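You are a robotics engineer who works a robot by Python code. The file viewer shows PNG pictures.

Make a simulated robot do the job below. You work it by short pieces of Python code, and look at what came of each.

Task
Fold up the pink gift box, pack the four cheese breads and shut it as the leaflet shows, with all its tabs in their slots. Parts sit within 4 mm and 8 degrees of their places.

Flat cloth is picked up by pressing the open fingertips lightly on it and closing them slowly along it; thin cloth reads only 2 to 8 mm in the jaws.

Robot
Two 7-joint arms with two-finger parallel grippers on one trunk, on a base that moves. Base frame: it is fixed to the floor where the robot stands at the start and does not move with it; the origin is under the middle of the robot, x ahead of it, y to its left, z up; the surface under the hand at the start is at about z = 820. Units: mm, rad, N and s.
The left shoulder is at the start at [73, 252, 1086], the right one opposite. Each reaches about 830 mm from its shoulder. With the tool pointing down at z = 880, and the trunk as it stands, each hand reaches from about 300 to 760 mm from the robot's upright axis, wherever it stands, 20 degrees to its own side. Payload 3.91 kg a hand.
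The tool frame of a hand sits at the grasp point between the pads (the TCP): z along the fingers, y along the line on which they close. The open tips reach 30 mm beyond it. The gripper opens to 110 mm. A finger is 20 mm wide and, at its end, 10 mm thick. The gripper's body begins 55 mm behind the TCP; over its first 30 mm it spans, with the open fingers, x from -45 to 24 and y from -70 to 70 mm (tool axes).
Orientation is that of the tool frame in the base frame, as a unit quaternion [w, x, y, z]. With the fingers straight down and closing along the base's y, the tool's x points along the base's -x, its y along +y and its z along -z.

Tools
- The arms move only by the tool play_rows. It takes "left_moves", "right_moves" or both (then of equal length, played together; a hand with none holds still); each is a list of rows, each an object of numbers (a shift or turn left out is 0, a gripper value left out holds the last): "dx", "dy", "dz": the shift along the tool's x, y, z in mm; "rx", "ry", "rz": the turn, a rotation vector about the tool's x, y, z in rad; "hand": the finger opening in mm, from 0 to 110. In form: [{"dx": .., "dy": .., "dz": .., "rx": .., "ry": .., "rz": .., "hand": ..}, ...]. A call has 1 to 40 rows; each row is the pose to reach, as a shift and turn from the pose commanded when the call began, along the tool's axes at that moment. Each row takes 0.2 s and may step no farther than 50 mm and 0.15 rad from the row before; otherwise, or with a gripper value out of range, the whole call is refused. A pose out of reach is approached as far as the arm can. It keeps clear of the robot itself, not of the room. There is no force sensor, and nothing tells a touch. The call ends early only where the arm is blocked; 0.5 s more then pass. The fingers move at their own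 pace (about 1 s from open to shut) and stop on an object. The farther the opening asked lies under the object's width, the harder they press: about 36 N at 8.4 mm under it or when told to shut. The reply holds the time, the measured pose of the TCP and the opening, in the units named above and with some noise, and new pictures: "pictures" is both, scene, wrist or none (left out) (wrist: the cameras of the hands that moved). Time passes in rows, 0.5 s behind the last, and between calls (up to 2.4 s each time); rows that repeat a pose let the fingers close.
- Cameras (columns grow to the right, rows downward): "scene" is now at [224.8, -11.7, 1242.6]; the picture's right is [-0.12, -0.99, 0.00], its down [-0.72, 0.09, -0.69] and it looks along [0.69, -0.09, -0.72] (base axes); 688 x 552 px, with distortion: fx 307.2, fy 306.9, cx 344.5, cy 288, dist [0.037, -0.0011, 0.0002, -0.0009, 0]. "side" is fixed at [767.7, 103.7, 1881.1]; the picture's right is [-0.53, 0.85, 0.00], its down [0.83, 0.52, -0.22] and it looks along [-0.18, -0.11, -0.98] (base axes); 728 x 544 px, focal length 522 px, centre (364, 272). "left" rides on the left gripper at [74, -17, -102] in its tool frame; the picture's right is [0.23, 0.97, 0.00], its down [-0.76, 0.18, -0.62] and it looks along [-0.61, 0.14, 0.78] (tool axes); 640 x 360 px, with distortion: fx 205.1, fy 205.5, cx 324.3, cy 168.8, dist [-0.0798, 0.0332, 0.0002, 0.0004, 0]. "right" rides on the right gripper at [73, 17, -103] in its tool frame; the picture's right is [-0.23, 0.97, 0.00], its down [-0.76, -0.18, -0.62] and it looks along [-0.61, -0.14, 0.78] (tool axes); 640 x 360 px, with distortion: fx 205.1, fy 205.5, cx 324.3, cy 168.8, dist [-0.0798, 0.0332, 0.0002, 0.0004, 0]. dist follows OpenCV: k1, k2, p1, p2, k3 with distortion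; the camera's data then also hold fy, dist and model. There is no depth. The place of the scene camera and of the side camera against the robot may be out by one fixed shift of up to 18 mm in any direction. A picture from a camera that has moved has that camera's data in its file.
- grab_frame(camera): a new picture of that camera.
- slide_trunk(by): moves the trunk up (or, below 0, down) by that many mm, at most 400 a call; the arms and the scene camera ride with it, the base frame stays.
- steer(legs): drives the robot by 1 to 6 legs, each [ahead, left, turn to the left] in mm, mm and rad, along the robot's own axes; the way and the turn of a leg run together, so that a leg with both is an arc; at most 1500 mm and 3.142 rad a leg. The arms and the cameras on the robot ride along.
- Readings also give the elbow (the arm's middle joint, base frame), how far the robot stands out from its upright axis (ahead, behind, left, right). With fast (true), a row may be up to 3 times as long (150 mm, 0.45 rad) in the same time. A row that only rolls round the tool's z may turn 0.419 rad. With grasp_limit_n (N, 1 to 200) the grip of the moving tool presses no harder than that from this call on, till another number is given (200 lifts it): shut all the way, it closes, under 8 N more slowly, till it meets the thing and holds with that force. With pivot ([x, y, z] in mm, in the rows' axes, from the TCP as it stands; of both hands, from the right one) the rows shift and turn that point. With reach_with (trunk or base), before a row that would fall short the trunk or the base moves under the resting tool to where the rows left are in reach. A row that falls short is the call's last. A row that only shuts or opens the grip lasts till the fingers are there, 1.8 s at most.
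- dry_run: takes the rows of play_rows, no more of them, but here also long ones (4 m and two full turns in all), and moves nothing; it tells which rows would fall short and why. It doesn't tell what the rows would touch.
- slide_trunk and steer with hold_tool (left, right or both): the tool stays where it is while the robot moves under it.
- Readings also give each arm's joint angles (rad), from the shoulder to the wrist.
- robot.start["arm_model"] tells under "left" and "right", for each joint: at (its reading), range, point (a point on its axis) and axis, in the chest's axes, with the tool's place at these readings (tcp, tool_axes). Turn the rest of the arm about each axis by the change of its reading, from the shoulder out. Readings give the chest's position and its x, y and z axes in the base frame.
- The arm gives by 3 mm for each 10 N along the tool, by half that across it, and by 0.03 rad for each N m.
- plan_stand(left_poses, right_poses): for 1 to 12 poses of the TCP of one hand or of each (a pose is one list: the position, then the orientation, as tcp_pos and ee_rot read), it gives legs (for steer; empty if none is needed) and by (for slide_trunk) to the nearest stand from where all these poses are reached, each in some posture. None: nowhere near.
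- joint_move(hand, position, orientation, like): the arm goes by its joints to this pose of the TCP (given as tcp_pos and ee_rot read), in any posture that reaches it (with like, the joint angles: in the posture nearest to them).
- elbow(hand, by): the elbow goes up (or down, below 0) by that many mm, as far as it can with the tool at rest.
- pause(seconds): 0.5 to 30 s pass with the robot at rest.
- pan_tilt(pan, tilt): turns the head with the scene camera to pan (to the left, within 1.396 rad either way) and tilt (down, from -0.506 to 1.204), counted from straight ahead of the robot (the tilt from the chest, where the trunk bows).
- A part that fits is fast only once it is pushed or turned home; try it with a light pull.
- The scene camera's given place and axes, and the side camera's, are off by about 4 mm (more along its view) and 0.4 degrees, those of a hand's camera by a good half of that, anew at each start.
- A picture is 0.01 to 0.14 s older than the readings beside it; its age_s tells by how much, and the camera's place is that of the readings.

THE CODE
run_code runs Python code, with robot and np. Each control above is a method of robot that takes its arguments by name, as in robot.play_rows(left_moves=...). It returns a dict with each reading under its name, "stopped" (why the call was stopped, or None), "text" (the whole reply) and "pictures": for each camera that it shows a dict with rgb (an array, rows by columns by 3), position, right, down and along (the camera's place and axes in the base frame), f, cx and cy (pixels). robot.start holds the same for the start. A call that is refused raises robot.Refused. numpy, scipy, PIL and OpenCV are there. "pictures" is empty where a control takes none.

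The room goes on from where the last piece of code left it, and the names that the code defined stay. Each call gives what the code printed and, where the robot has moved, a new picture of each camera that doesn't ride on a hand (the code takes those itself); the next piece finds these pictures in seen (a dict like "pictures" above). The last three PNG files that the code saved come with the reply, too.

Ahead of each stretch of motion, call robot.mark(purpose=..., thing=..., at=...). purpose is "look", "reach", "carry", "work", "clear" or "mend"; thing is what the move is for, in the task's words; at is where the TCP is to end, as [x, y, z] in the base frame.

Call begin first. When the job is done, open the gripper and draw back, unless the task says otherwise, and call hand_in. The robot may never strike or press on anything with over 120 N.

Request:
begin()

```text
The code runs in /workdir/runs/start0.
t: 0.0
left_tcp_pos: [403.3, 159.8, 1151.6]
left_ee_rot: [0.0, -0.001, 1.0, -0.001]
left_opening: 109.8
left_joint angles: [2.478, 0.632, -1.206, 1.881, 2.079, -2.0, 1.422]
left_elbow: [337.0, 423.0, 1200.8]
right_tcp_pos: [403.5, -155.2, 1119.2]
right_ee_rot: [0.0, 0.001, 1.0, 0.0]
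right_opening: 110.0
right_joint angles: [2.347, 0.625, -1.136, 1.95, -1.14, 2.011, -1.672]
right_elbow: [346.1, -425.6, 1163.6]
trunk travel left (down, up): [-350.0, 164.0]
robot x, y, heading: [-2.8, -1.7, 0.003]
stands out: [453.0, 306.0, 498.0, 498.0]
chest position: [55.1, 1.0, 1096.0]
chest axes: [[0.8595, 0.0, -0.5112], [0.0, 1.0, 0.0], [0.5112, 0.0, 0.8595]]
head pan, tilt: [-0.126, 0.806]
at 0 s; pictures: scene, side
```

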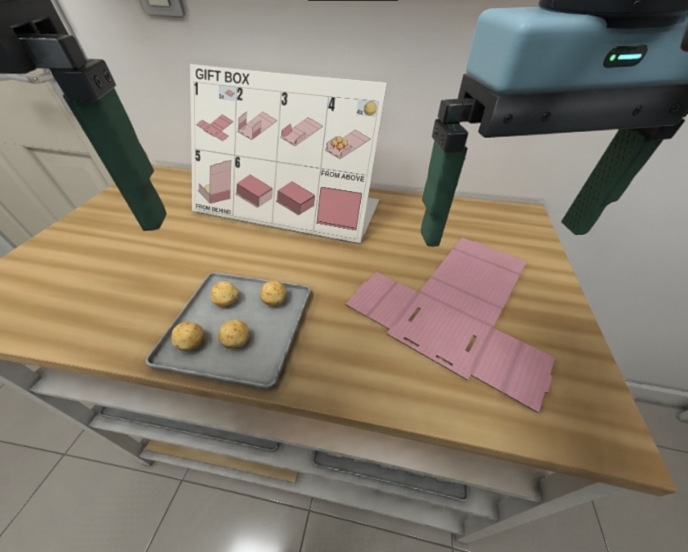

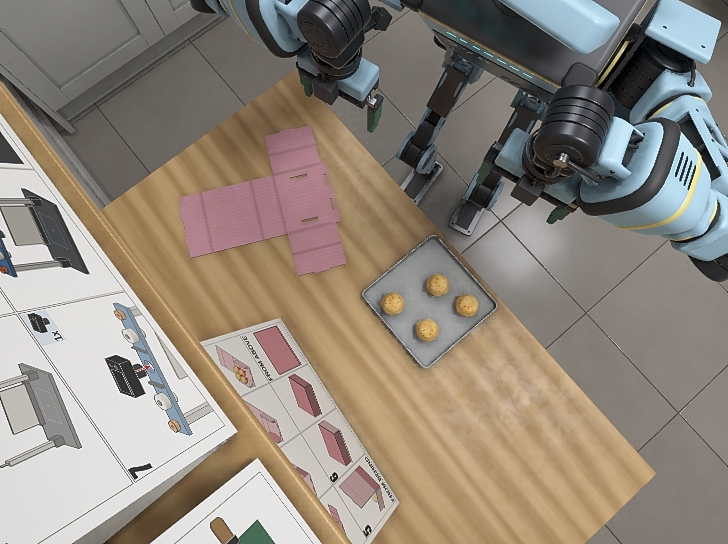

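```python
import numpy as np, cv2
from PIL import Image
print(robot.start.keys())
print(robot.start['arm_model'])
P=robot.start['pictures']
for k,v in P.items():
    print(k,{a:b for a,b in v.items() if a!='rgb'}, v['rgb'].shape)
def crop(img,x0,y0,x1,y1,s,name):
    im=Image.fromarray(img).crop((x0,y0,x1,y1)).resize((int((x1-x0)*s),int((y1-y0)*s)),Image.BICUBIC); im.save(name)
crop(P['scene']['rgb'],180,55,400,250,5,'a.png')
crop(P['scene']['rgb'],335,225,570,420,5,'b.png')
crop(P['side']['rgb'],165,110,365,290,6,'c.png')
```

```text
dict_keys(['stopped', 'text', 't', 'left_tcp_pos', 'left_ee_rot', 'left_opening', 'left_joint angles', 'left_elbow', 'right_tcp_pos', 'right_ee_rot', 'right_opening', 'right_joint angles', 'right_elbow', 'trunk travel left (down, up)', 'robot x, y, heading', 'stands out', 'chest position', 'chest axes', 'head pan, tilt', 'pictures', 'arm_model'])
{'left': {'at': [2.47854, 0.63146, -1.2062, 1.88146, 2.07816, -2.00032, 1.42209], 'range': [[-1.15192, 2.96706], [-0.40143, 2.56563], [-2.56563, 2.56563], [0.03491, 2.51327], [-2.86234, 2.86234], [-2.00713, 2.00713], [-3.00197, 3.00197]], 'point': [[20.0, 182.0, 0.0], [20.0, 252.0, 0.0], [69.6, 310.9, 63.5], [187.1, 425.8, 231.4], [192.3, 347.4, 297.6], [172.2, 159.8, 387.1], [200.3, 159.7, 339.8]], 'axis': [[0.0, -1.0, 0.0], [-0.7882, 0.0, 0.6155], [-0.4968, -0.5903, -0.6362], [0.8659, -0.2879, -0.4091], [0.0963, 0.8985, -0.4283], [-0.8498, -0.1498, -0.5054], [-0.5113, 0.0011, 0.8594]], 'slides': [False, False, False, False, False, False, False], 'tcp': [269.4, 159.5, 223.8], 'tool_axes': [[-0.8594, -0.0017, -0.5113], [-0.0009, 1.0, -0.0018], [0.5113, -0.0011, -0.8594]]}, 'right': {'at': [2.34782, 0.62448, -1.13551, 1.94901, -1.13935, 2.00992, -1.67255], 'range': [[-1.15192, 2.96706], [-0.40143,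 2.56563], [-2.56563, 2.56563], [0.03491, 2.51327], [-2.86234, 2.86234], [-2.00713, 2.00713], [-3.00197, 3.00197]], 'point': [[20.0, -182.0, 0.0], [20.0, -252.0, 0.0], [77.8, -310.4, 56.8], [215.0, -424.5, 209.5], [218.5, -344.2, 273.6], [189.9, -156.3, 360.2], [218.0, -156.2, 312.9]], 'axis': [[0.0, -1.0, 0.0], [0.7011, 0.0, -0.713], [0.5785, -0.5846, 0.5688], [-0.8115, -0.3422, 0.4737], [-0.1372, 0.8995, 0.4148], [-0.8553, 0.1037, -0.5077], [0.5106, 0.0016, -0.8598]], 'slides': [False, False, False, False, False, False, False], 'tcp': [286.9, -156.0, 196.8], 'tool_axes': [[-0.8598, 0.002, -0.5106], [0.0009, 1.0, 0.0024], [0.5106, 0.0016, -0.8598]]}}
scene {'position': array([ 224.8,  -11.7, 1242.6]), 'right': array([-0.1245, -0.9922,  0.    ]), 'down': array([-0.7161,  0.0898, -0.6922]), 'along': array([ 0.6868, -0.0862, -0.7217]), 'f': 307.2, 'cx': 344.5, 'cy': 288.0, 'fy': 306.9, 'dist': array([ 0.037 , -0.0011,  0.0002, -0.0009,  0.    ]), 'model': 'radial', 'age_s': 0.031} (552, 688, 3)
right {'position': array([ 331.6, -139.5, 1220.9]), 'right': array([0.2286, 0.9735, 0.0031]), 'down': array([ 0.7624, -0.1811,  0.6211]), 'along': array([ 0.6053, -0.1396, -0.7837]), 'f': 205.1, 'cx': 324.3, 'cy': 168.8, 'fy': 205.5, 'dist': array([-0.0798,  0.0332,  0.0002,  0.0004,  0.    ]), 'model': 'radial', 'age_s': 0.022} (360, 640, 3)
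left {'position': array([ 328.4,  143.9, 1252.3]), 'right': array([-2.286e-01,  9.736e-01, -6.000e-04]), 'down': array([0.761 , 0.1791, 0.6236]), 'along': array([ 0.6071,  0.1421, -0.7818]), 'f': 205.1, 'cx': 324.3, 'cy': 168.8, 'fy': 205.5, 'dist': array([-0.0798,  0.0332,  0.0002,  0.0004,  0.    ]), 'model': 'radial', 'age_s': 0.05} (360, 640, 3)
side {'position': array([ 767.7,  103.7, 1881.1]), 'right': array([-0.5279,  0.8493,  0.    ]), 'down': array([ 0.8293,  0.5154, -0.2161]), 'along': array([-0.1835, -0.1141, -0.9764]), 'f': 521.5, 'cx': 364.0, 'cy': 272.0, 'age_s': 0.035} (544, 728, 3)
at 0 s; pictures: a.png, b.png, c.png
```

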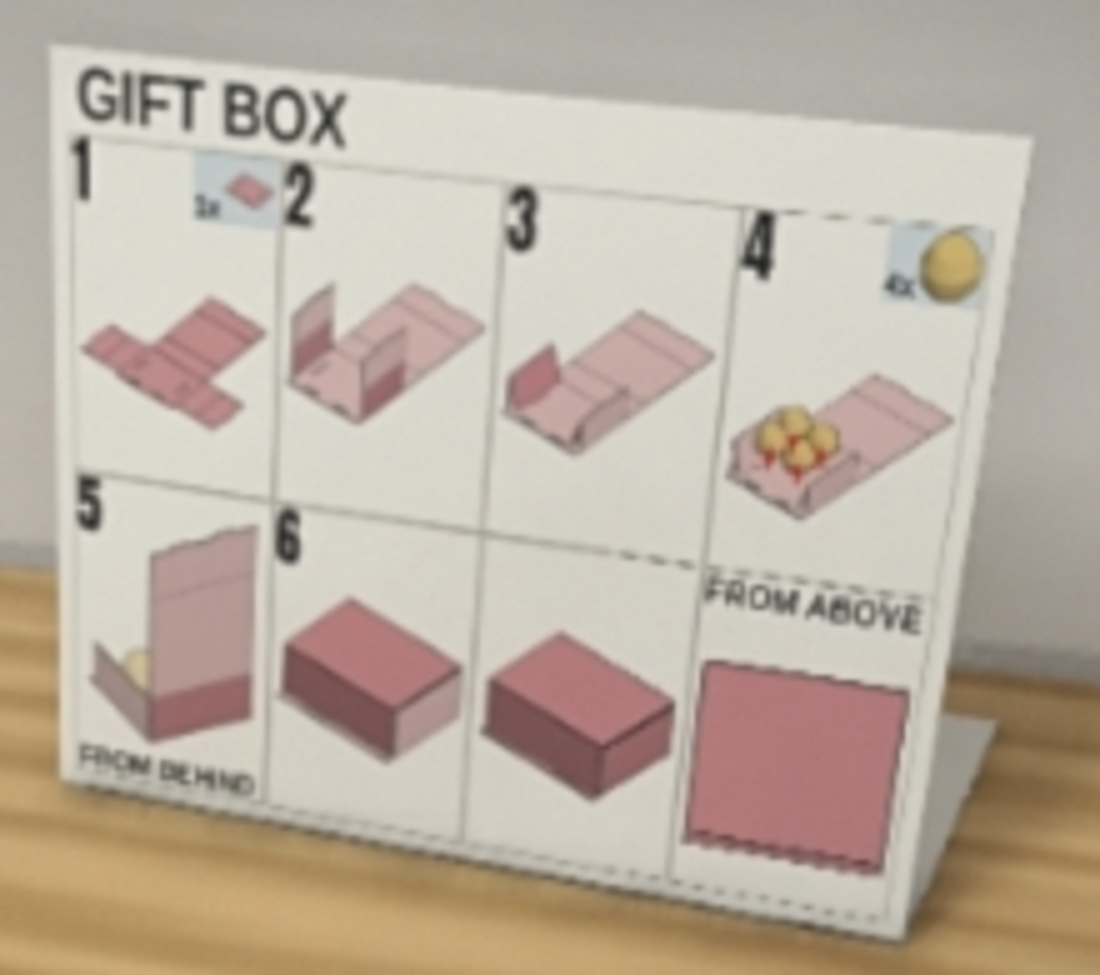

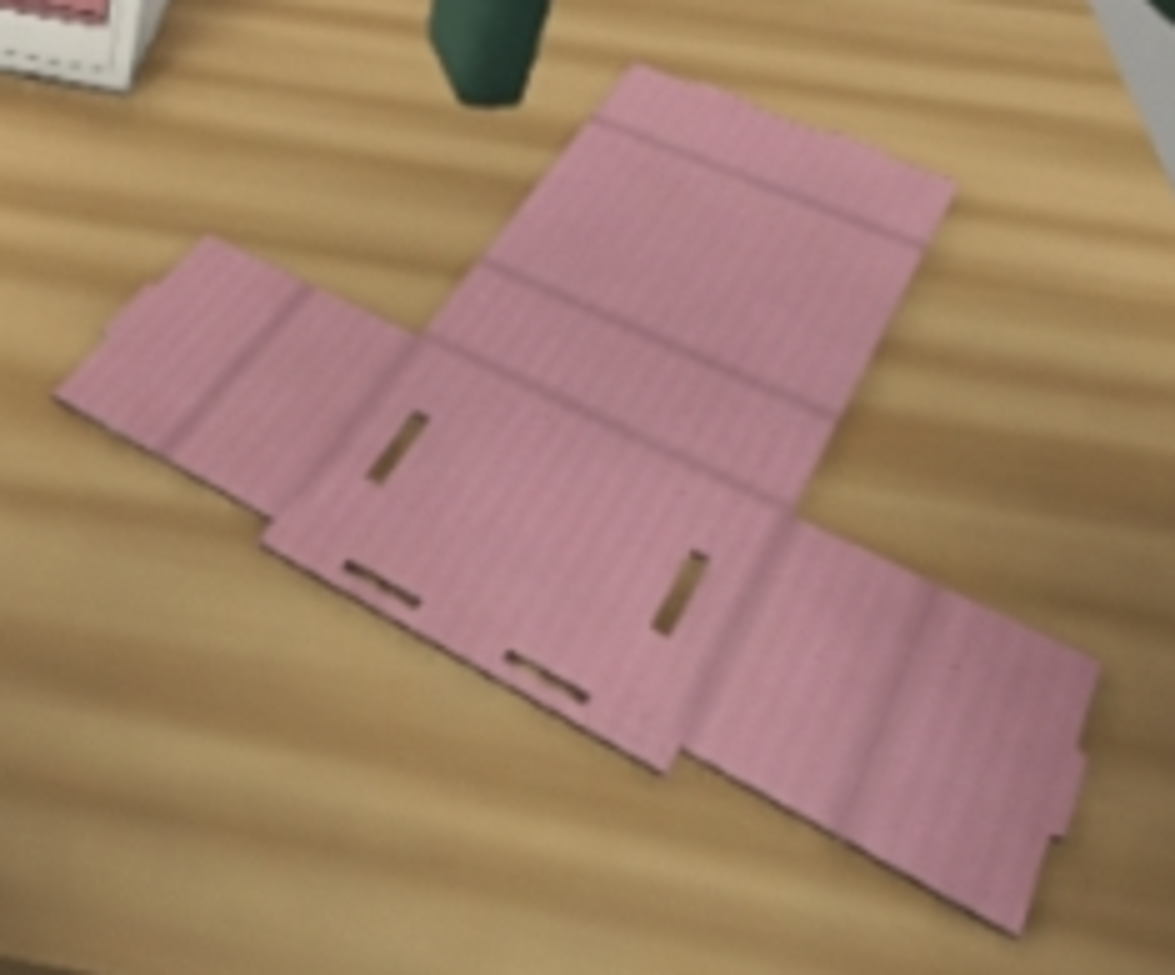

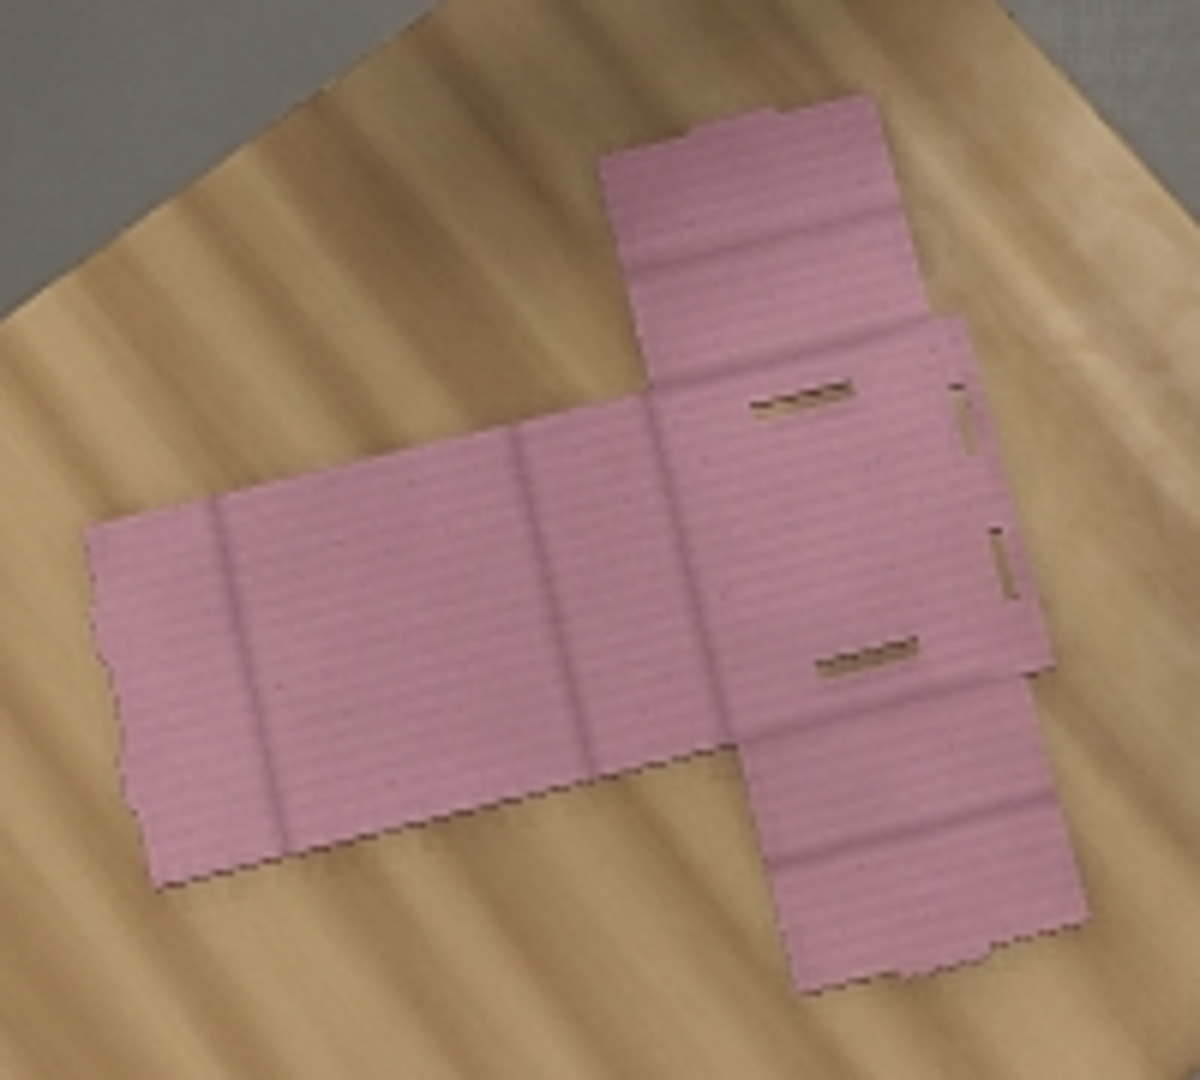

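```python
crop(P['left']['rgb'],0,0,640,360,2,'a.png')
crop(P['right']['rgb'],0,0,640,360,2,'b.png')
crop(P['side']['rgb'],190,305,410,544,5,'c.png')
```

```text
at 0 s; pictures: a.png, b.png, c.png
```

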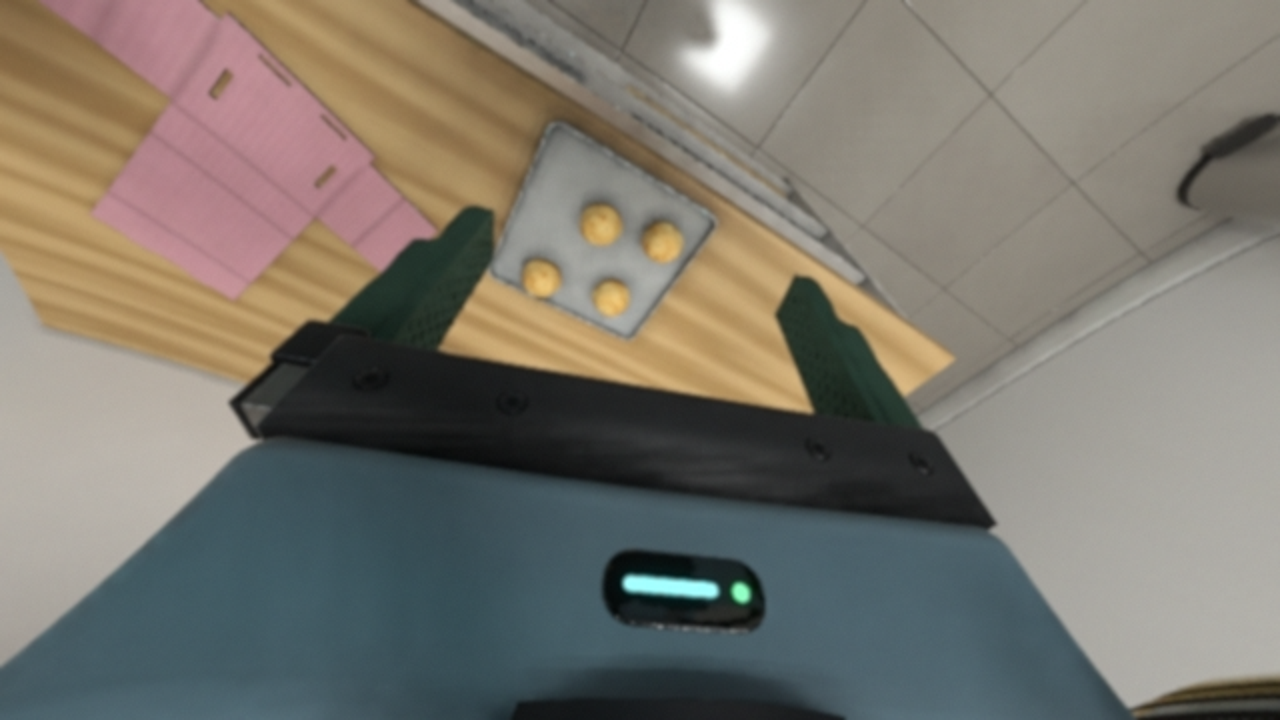

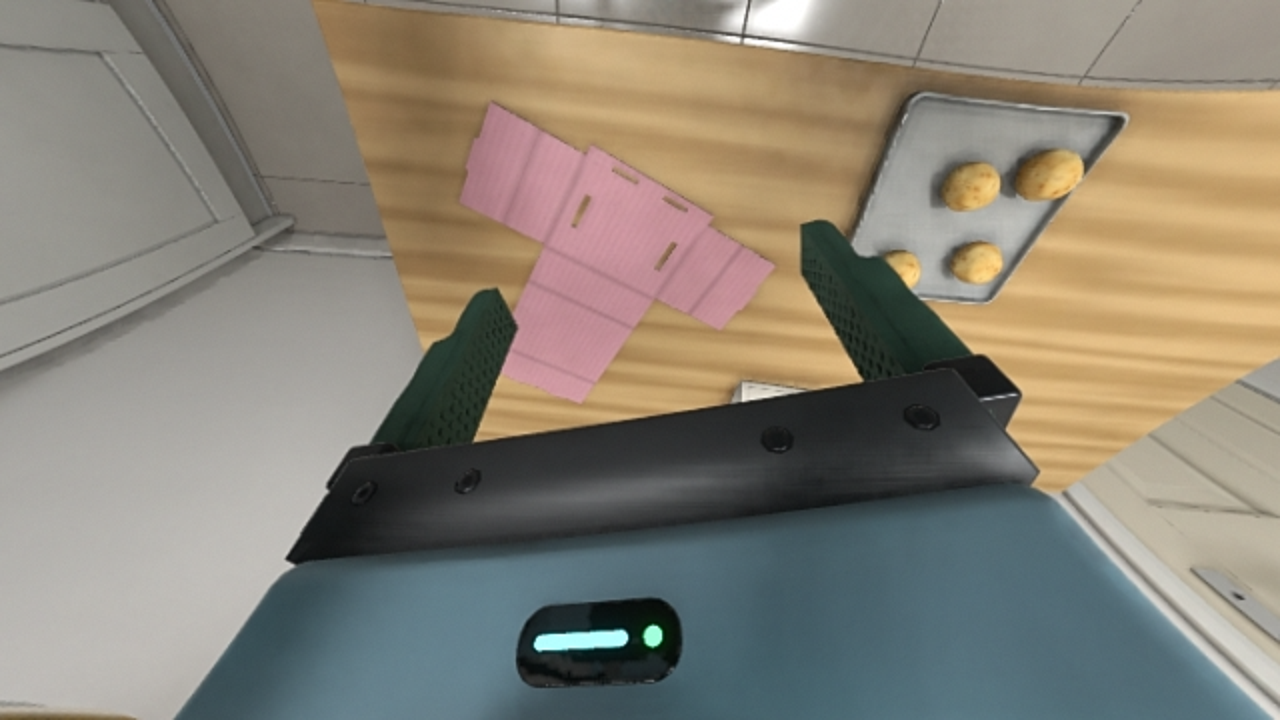

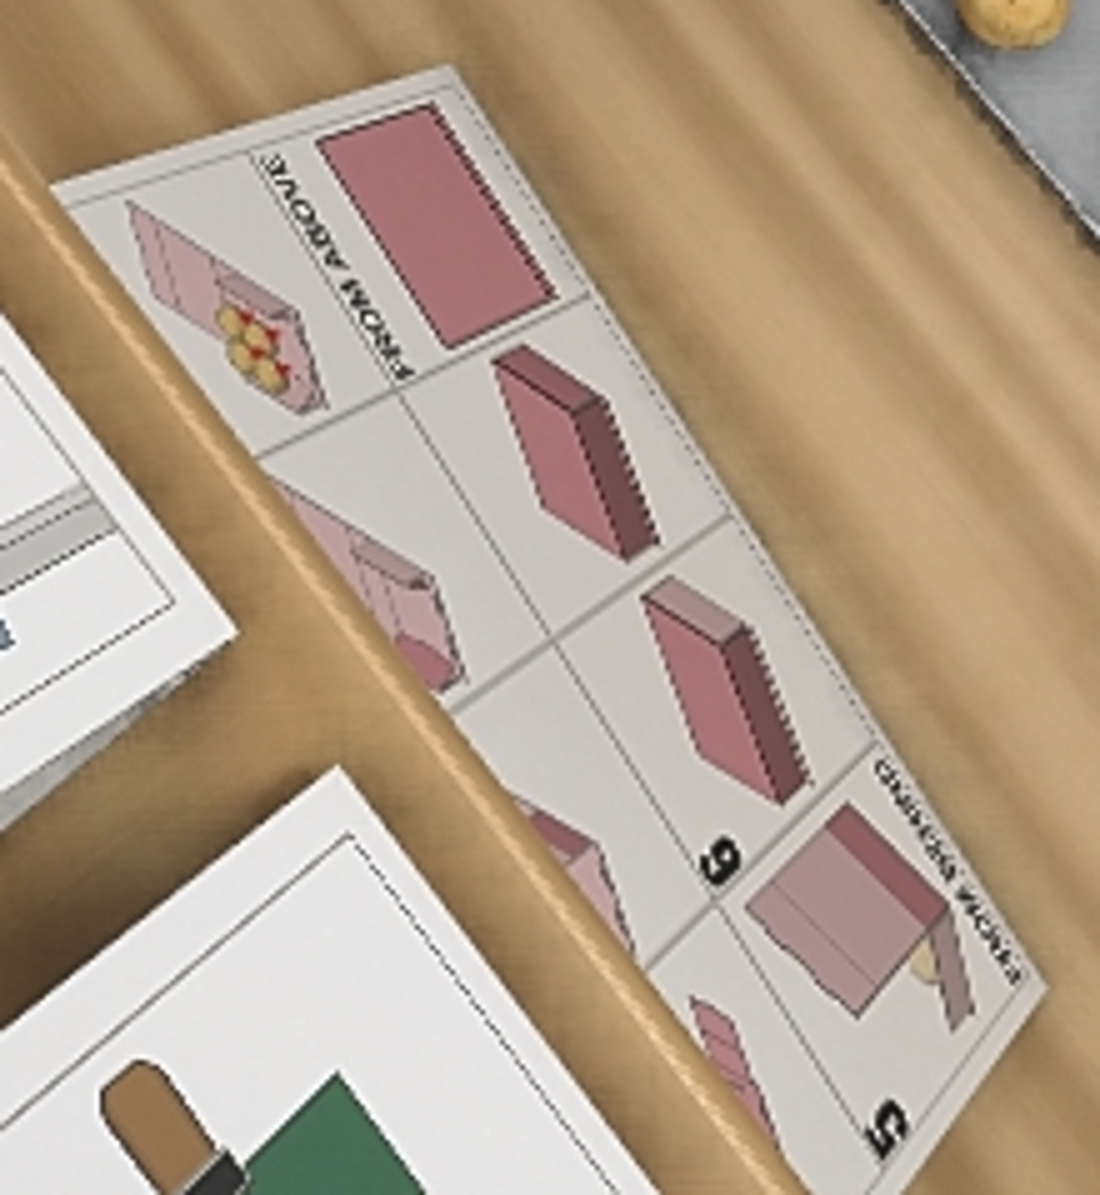

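```python
import time
def avg(cam,n=8):
    ims=[];last=None
    for i in range(n):
        r=robot.grab_frame(camera=cam); last=r['pictures'][cam]; ims.append(last['rgb'].astype(float))
    d=dict(last); d['rgb']=np.clip(np.mean(ims,0),0,255).astype(np.uint8); return d
A={c:avg(c) for c in ['scene','side','left','right']}
for k,v in A.items(): print(k,v['position'],v['along'])
def crop(img,x0,y0,x1,y1,s,name,sharp=0):
    im=cv2.resize(img[y0:y1,x0:x1],None,fx=s,fy=s,interpolation=cv2.INTER_LANCZOS4)
    if sharp:
        b=cv2.GaussianBlur(im,(0,0),s*0.9); im=cv2.addWeighted(im,1+sharp,b,-sharp,0)
    Image.fromarray(im).save(name)
crop(A['scene']['rgb'],190,80,290,160,12,'a.png',1)
crop(A['scene']['rgb'],275,90,385,175,12,'b.png',1)
crop(A['scene']['rgb'],190,145,370,240,8,'c.png',1)
print(robot.grab_frame(camera='scene')['text'])
```

```text
scene [ 224.8  -11.7 1242.6] [ 0.6868 -0.0862 -0.7217]
side [ 767.7  103.7 1881.1] [-0.1835 -0.1141 -0.9764]
left [ 328.4  143.9 1252.3] [ 0.6071  0.1421 -0.7818]
right [ 331.6 -139.5 1220.9] [ 0.6053 -0.1396 -0.7837]
taken
at 0 s; pictures: a.png, b.png, c.png
```

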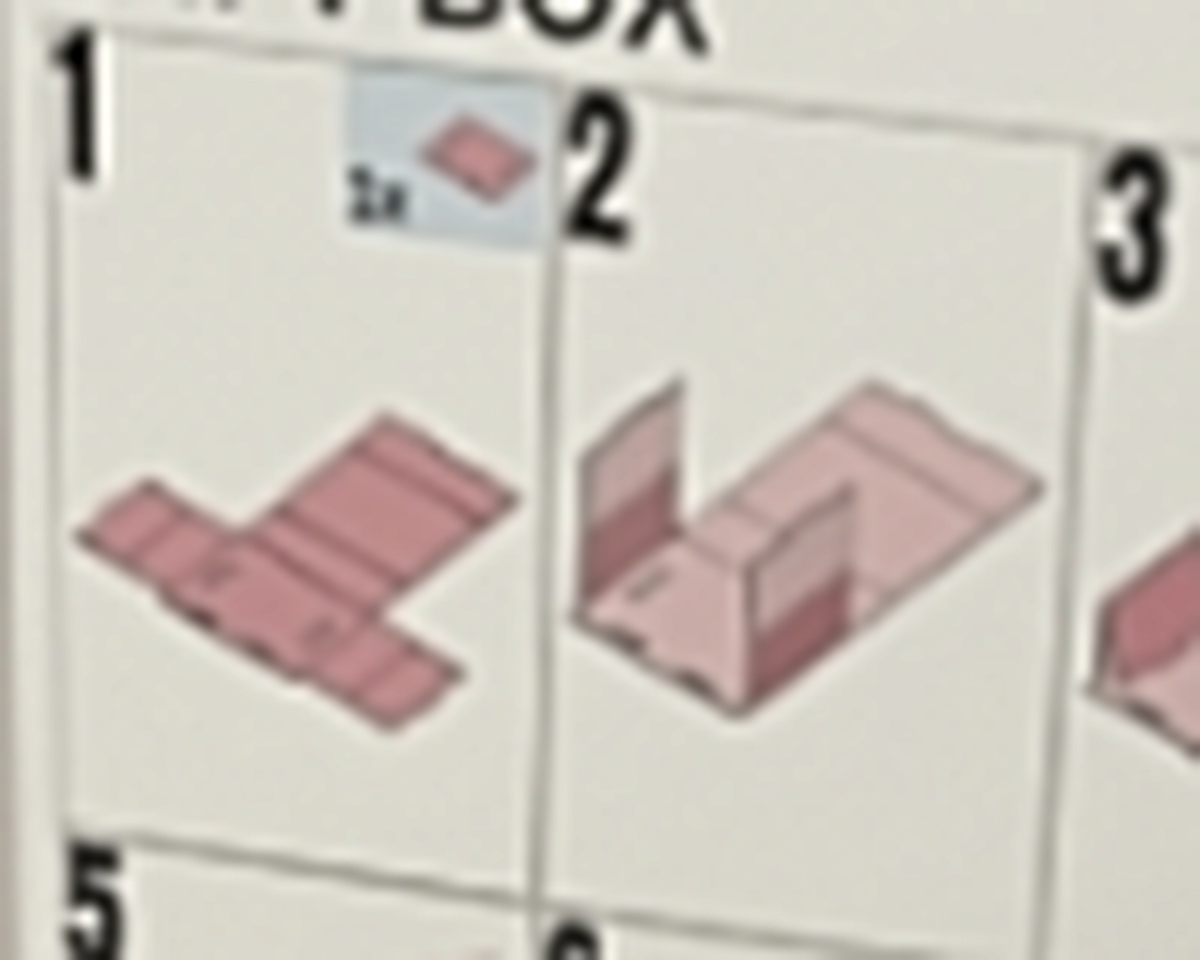

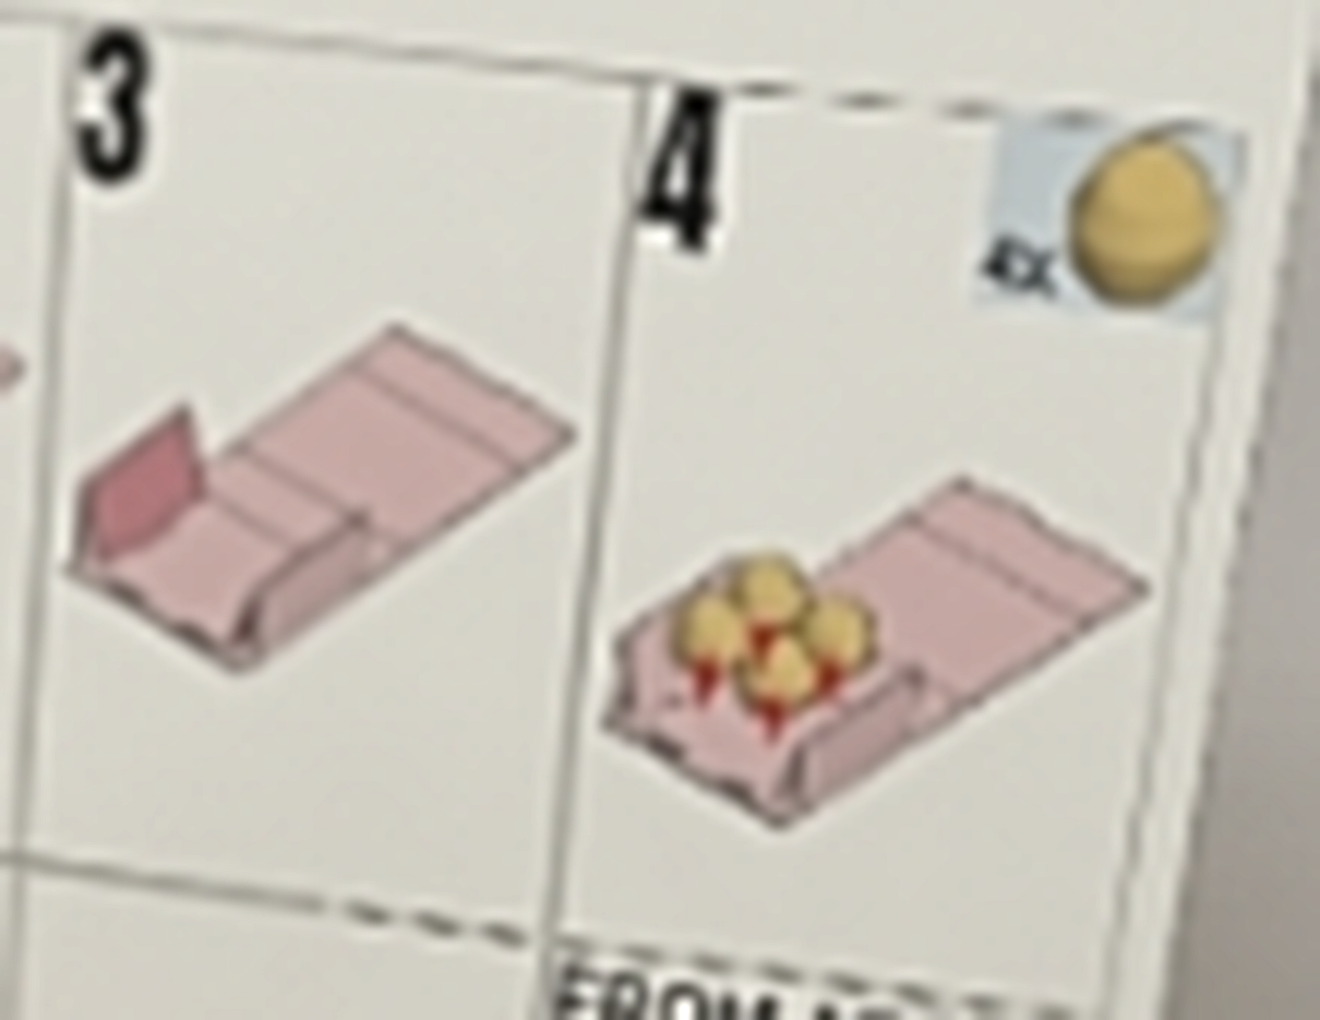

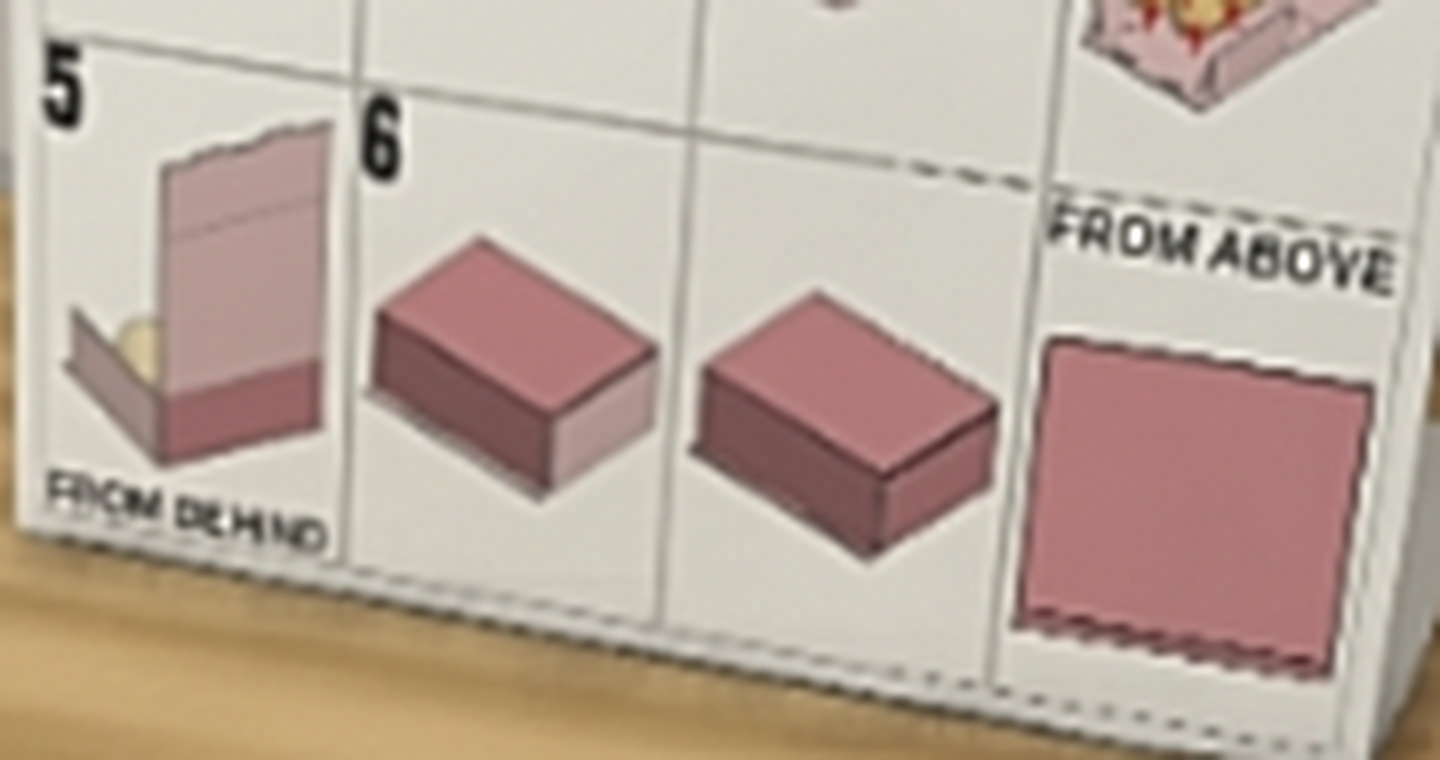

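```python
def proj(c,X):
    X=np.asarray(X,float); d=X-c['position']
    x=d@c['right']; y=d@c['down']; z=d@c['along']
    x=x/z; y=y/z
    if 'dist' in c and c['dist'] is not None:
        k1,k2,p1,p2,k3=c['dist']; r2=x*x+y*y; q=1+k1*r2+k2*r2*r2+k3*r2**3
        x,y=x*q+2*p1*x*y+p2*(r2+2*x*x), y*q+p1*(r2+2*y*y)+2*p2*x*y
    return np.stack([c['cx']+c['f']*x, c['cy']+c.get('fy',c['f'])*y],-1)
def ray(c,uv):
    K=np.array([[c['f'],0,c['cx']],[0,c.get('fy',c['f']),c['cy']],[0,0,1]])
    D=np.array(c['dist'],float) if 'dist' in c else np.zeros(5)
    p=cv2.undistortPointsIter(np.array([[uv]],float),K,D,None,None,(3,100,1e-10))[0,0]
    d=c['along']+p[0]*c['right']+p[1]*c['down']; return d/np.linalg.norm(d)
def onz(c,uv,z):
    d=ray(c,uv); return c['position']+d*(z-c['position'][2])/d[2]
def tri(obs):
    M=np.zeros((3,3));b=np.zeros(3)
    for c,uv in obs:
        d=ray(c,uv);Q=np.eye(3)-np.outer(d,d);M+=Q;b+=Q@c['position']
    X=np.linalg.solve(M,b); return X,[np.round(proj(c,X)-uv,1) for c,uv in obs]
def rect(c,z,x0,x1,y0,y1,s,grid=50):
    # up = +x, left = +y
    xs=np.arange(x1,x0,-1/s); ys=np.arange(y1,y0,-1/s)
    Y,X=np.meshgrid(ys,xs); uv=proj(c,np.stack([X,Y,np.full_like(X,z)],-1)).astype(np.float32)
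    im=cv2.remap(c['rgb'],uv[...,0],uv[...,1],cv2.INTER_CUBIC)
    if grid:
        for x in np.arange(np.ceil(x0/grid)*grid,x1,grid):
            r=int((x1-x)*s); cv2.line(im,(0,r),(im.shape[1],r),(0,0,255),1); cv2.putText(im,str(int(x)),(2,r-2),0,0.5,(0,0,0),1)
        for y in np.arange(np.ceil(y0/grid)*grid,y1,grid):
            r=int((y1-y)*s); cv2.line(im,(r,0),(r,im.shape[0]),(0,0,255),1); cv2.putText(im,str(int(y)),(r+2,12),0,0.5,(0,0,0),1)
    return im
for n,k in zip('abc',['scene','side','right']):
    Image.fromarray(rect(A[k],823,350,780,-450,-20,2.5)).save(n+'.png')
```

```text
at 0 s; pictures: a.png, b.png, c.png
```

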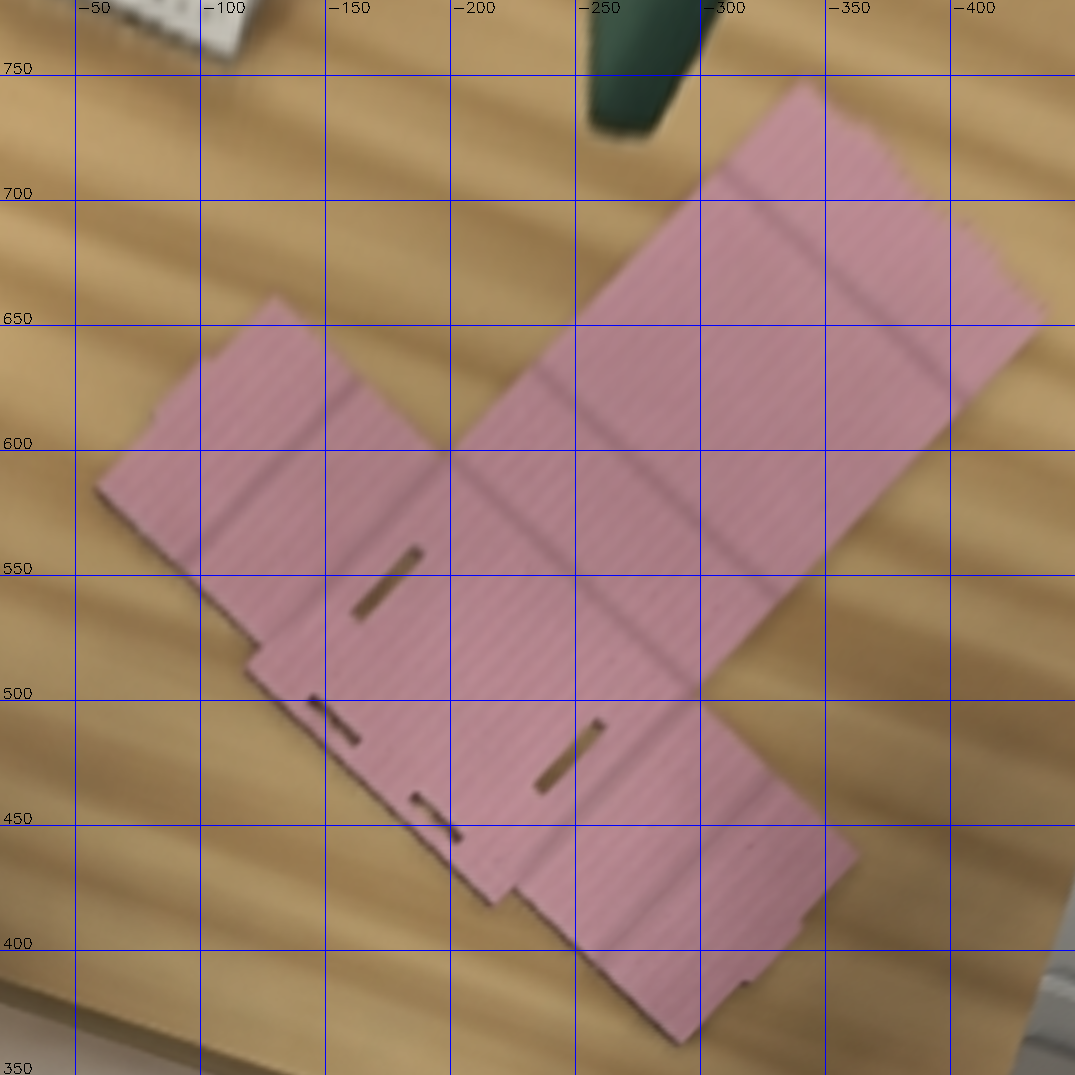

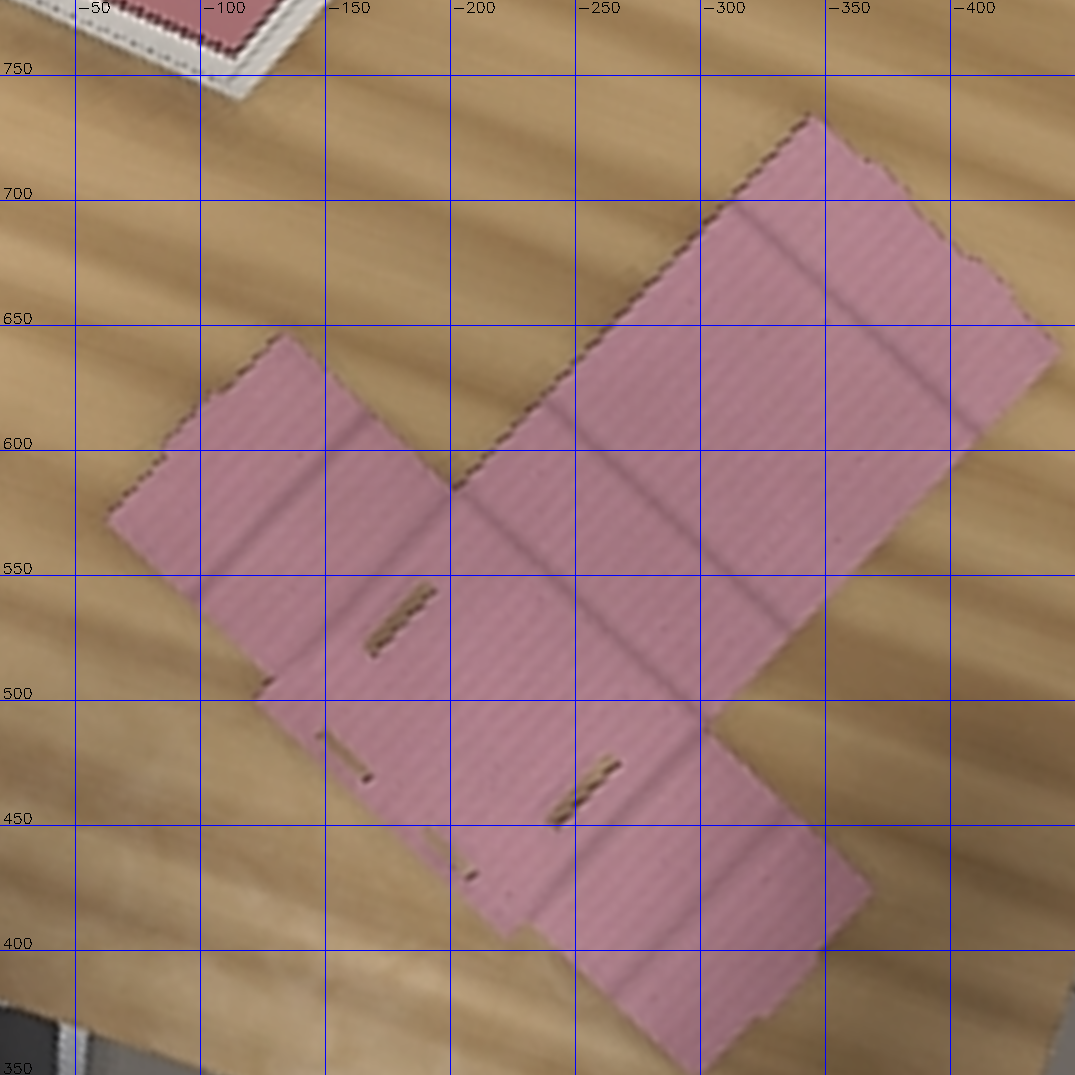

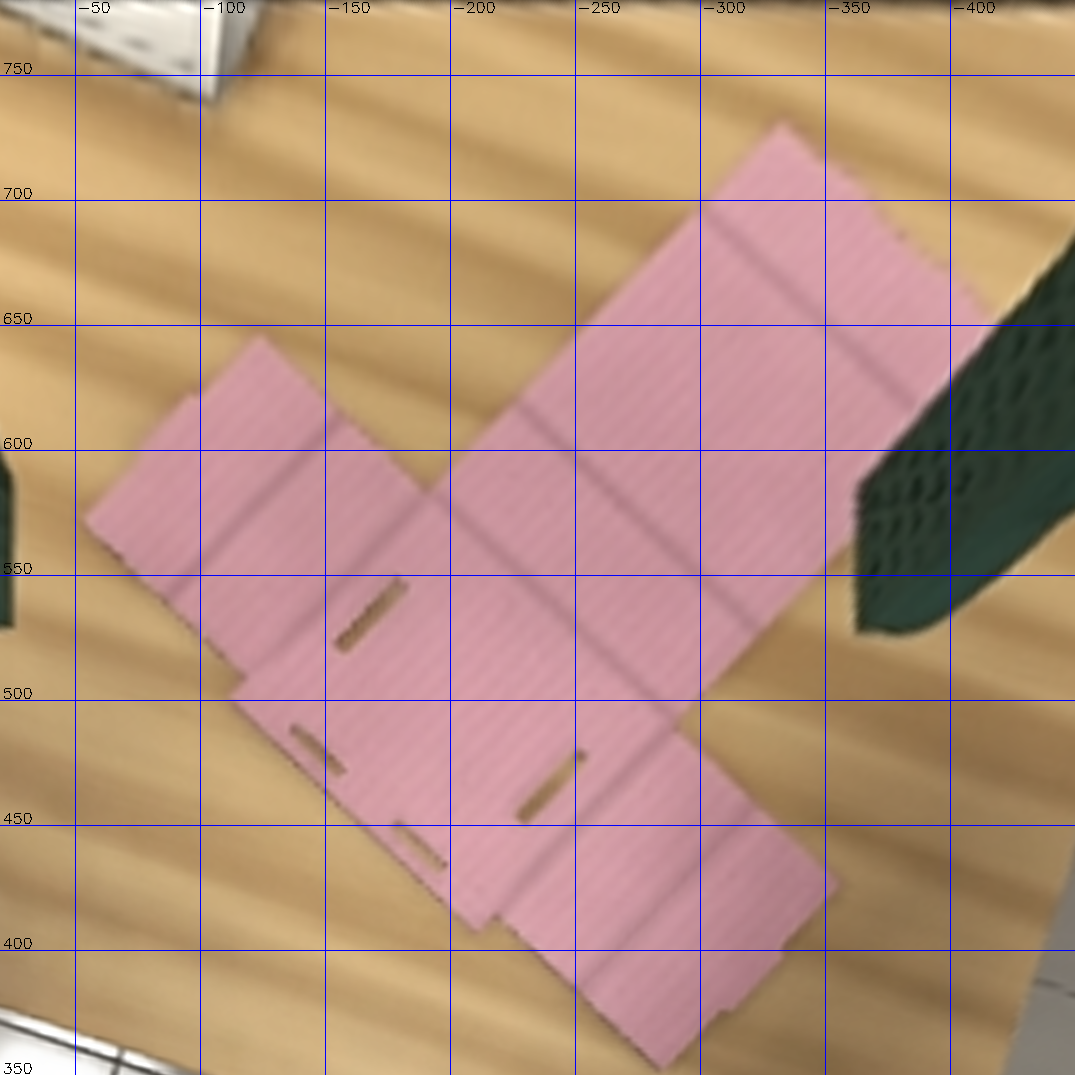

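```python
def frame(o,ang):
    u=np.array([np.cos(ang),np.sin(ang),0]); v=np.array([-np.sin(ang),np.cos(ang),0]); return np.array(o,float),u,v
def rectb(c,z,o,ang,u0,u1,v0,v1,s,grid=20,lab=True):
    o,u,v=frame([o[0],o[1],z],ang)
    us=u1-np.arange(int((u1-u0)*s))/s; vs=v1-np.arange(int((v1-v0)*s))/s
    V,U=np.meshgrid(vs,us); uv=proj(c,o+U[...,None]*u+V[...,None]*v).astype(np.float32)
    im=cv2.remap(c['rgb'],uv[...,0],uv[...,1],cv2.INTER_CUBIC)
    if grid:
        ov=im.copy()
        for x in np.arange(np.ceil(u0/grid)*grid,u1,grid):
            r=int(round((u1-x)*s)); cv2.line(ov,(0,r),(im.shape[1],r),(0,0,255),1); cv2.putText(im,str(int(x)),(2,r-2),0,0.45,(0,0,0),1);cv2.putText(ov,str(int(x)),(2,r-2),0,0.45,(0,0,0),1)
        for y in np.arange(np.ceil(v0/grid)*grid,v1,grid):
            r=int(round((v1-y)*s)); cv2.line(ov,(r,0),(r,im.shape[0]),(0,0,255),1); cv2.putText(im,str(int(y)),(r+2,12),0,0.45,(0,0,0),1);cv2.putText(ov,str(int(y)),(r+2,12),0,0.45,(0,0,0),1)
        im=cv2.addWeighted(im,0.7,ov,0.3,0)
    return im
ang=np.radians(-44)
Image.fromarray(rectb(A['scene'],823,(551,-248),ang,-130,230,-190,190,3.2)).save('a.png')
Image.fromarray(rectb(A['right'],823,(538,-241),ang,-130,230,-190,190,3.2)).save('b.png')
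Image.fromarray(rectb(A['left'],823,(538,-241),ang,-130,230,-190,190,3.2)).save('c.png')
```

```text
at 0 s; pictures: a.png, b.png, c.png
```

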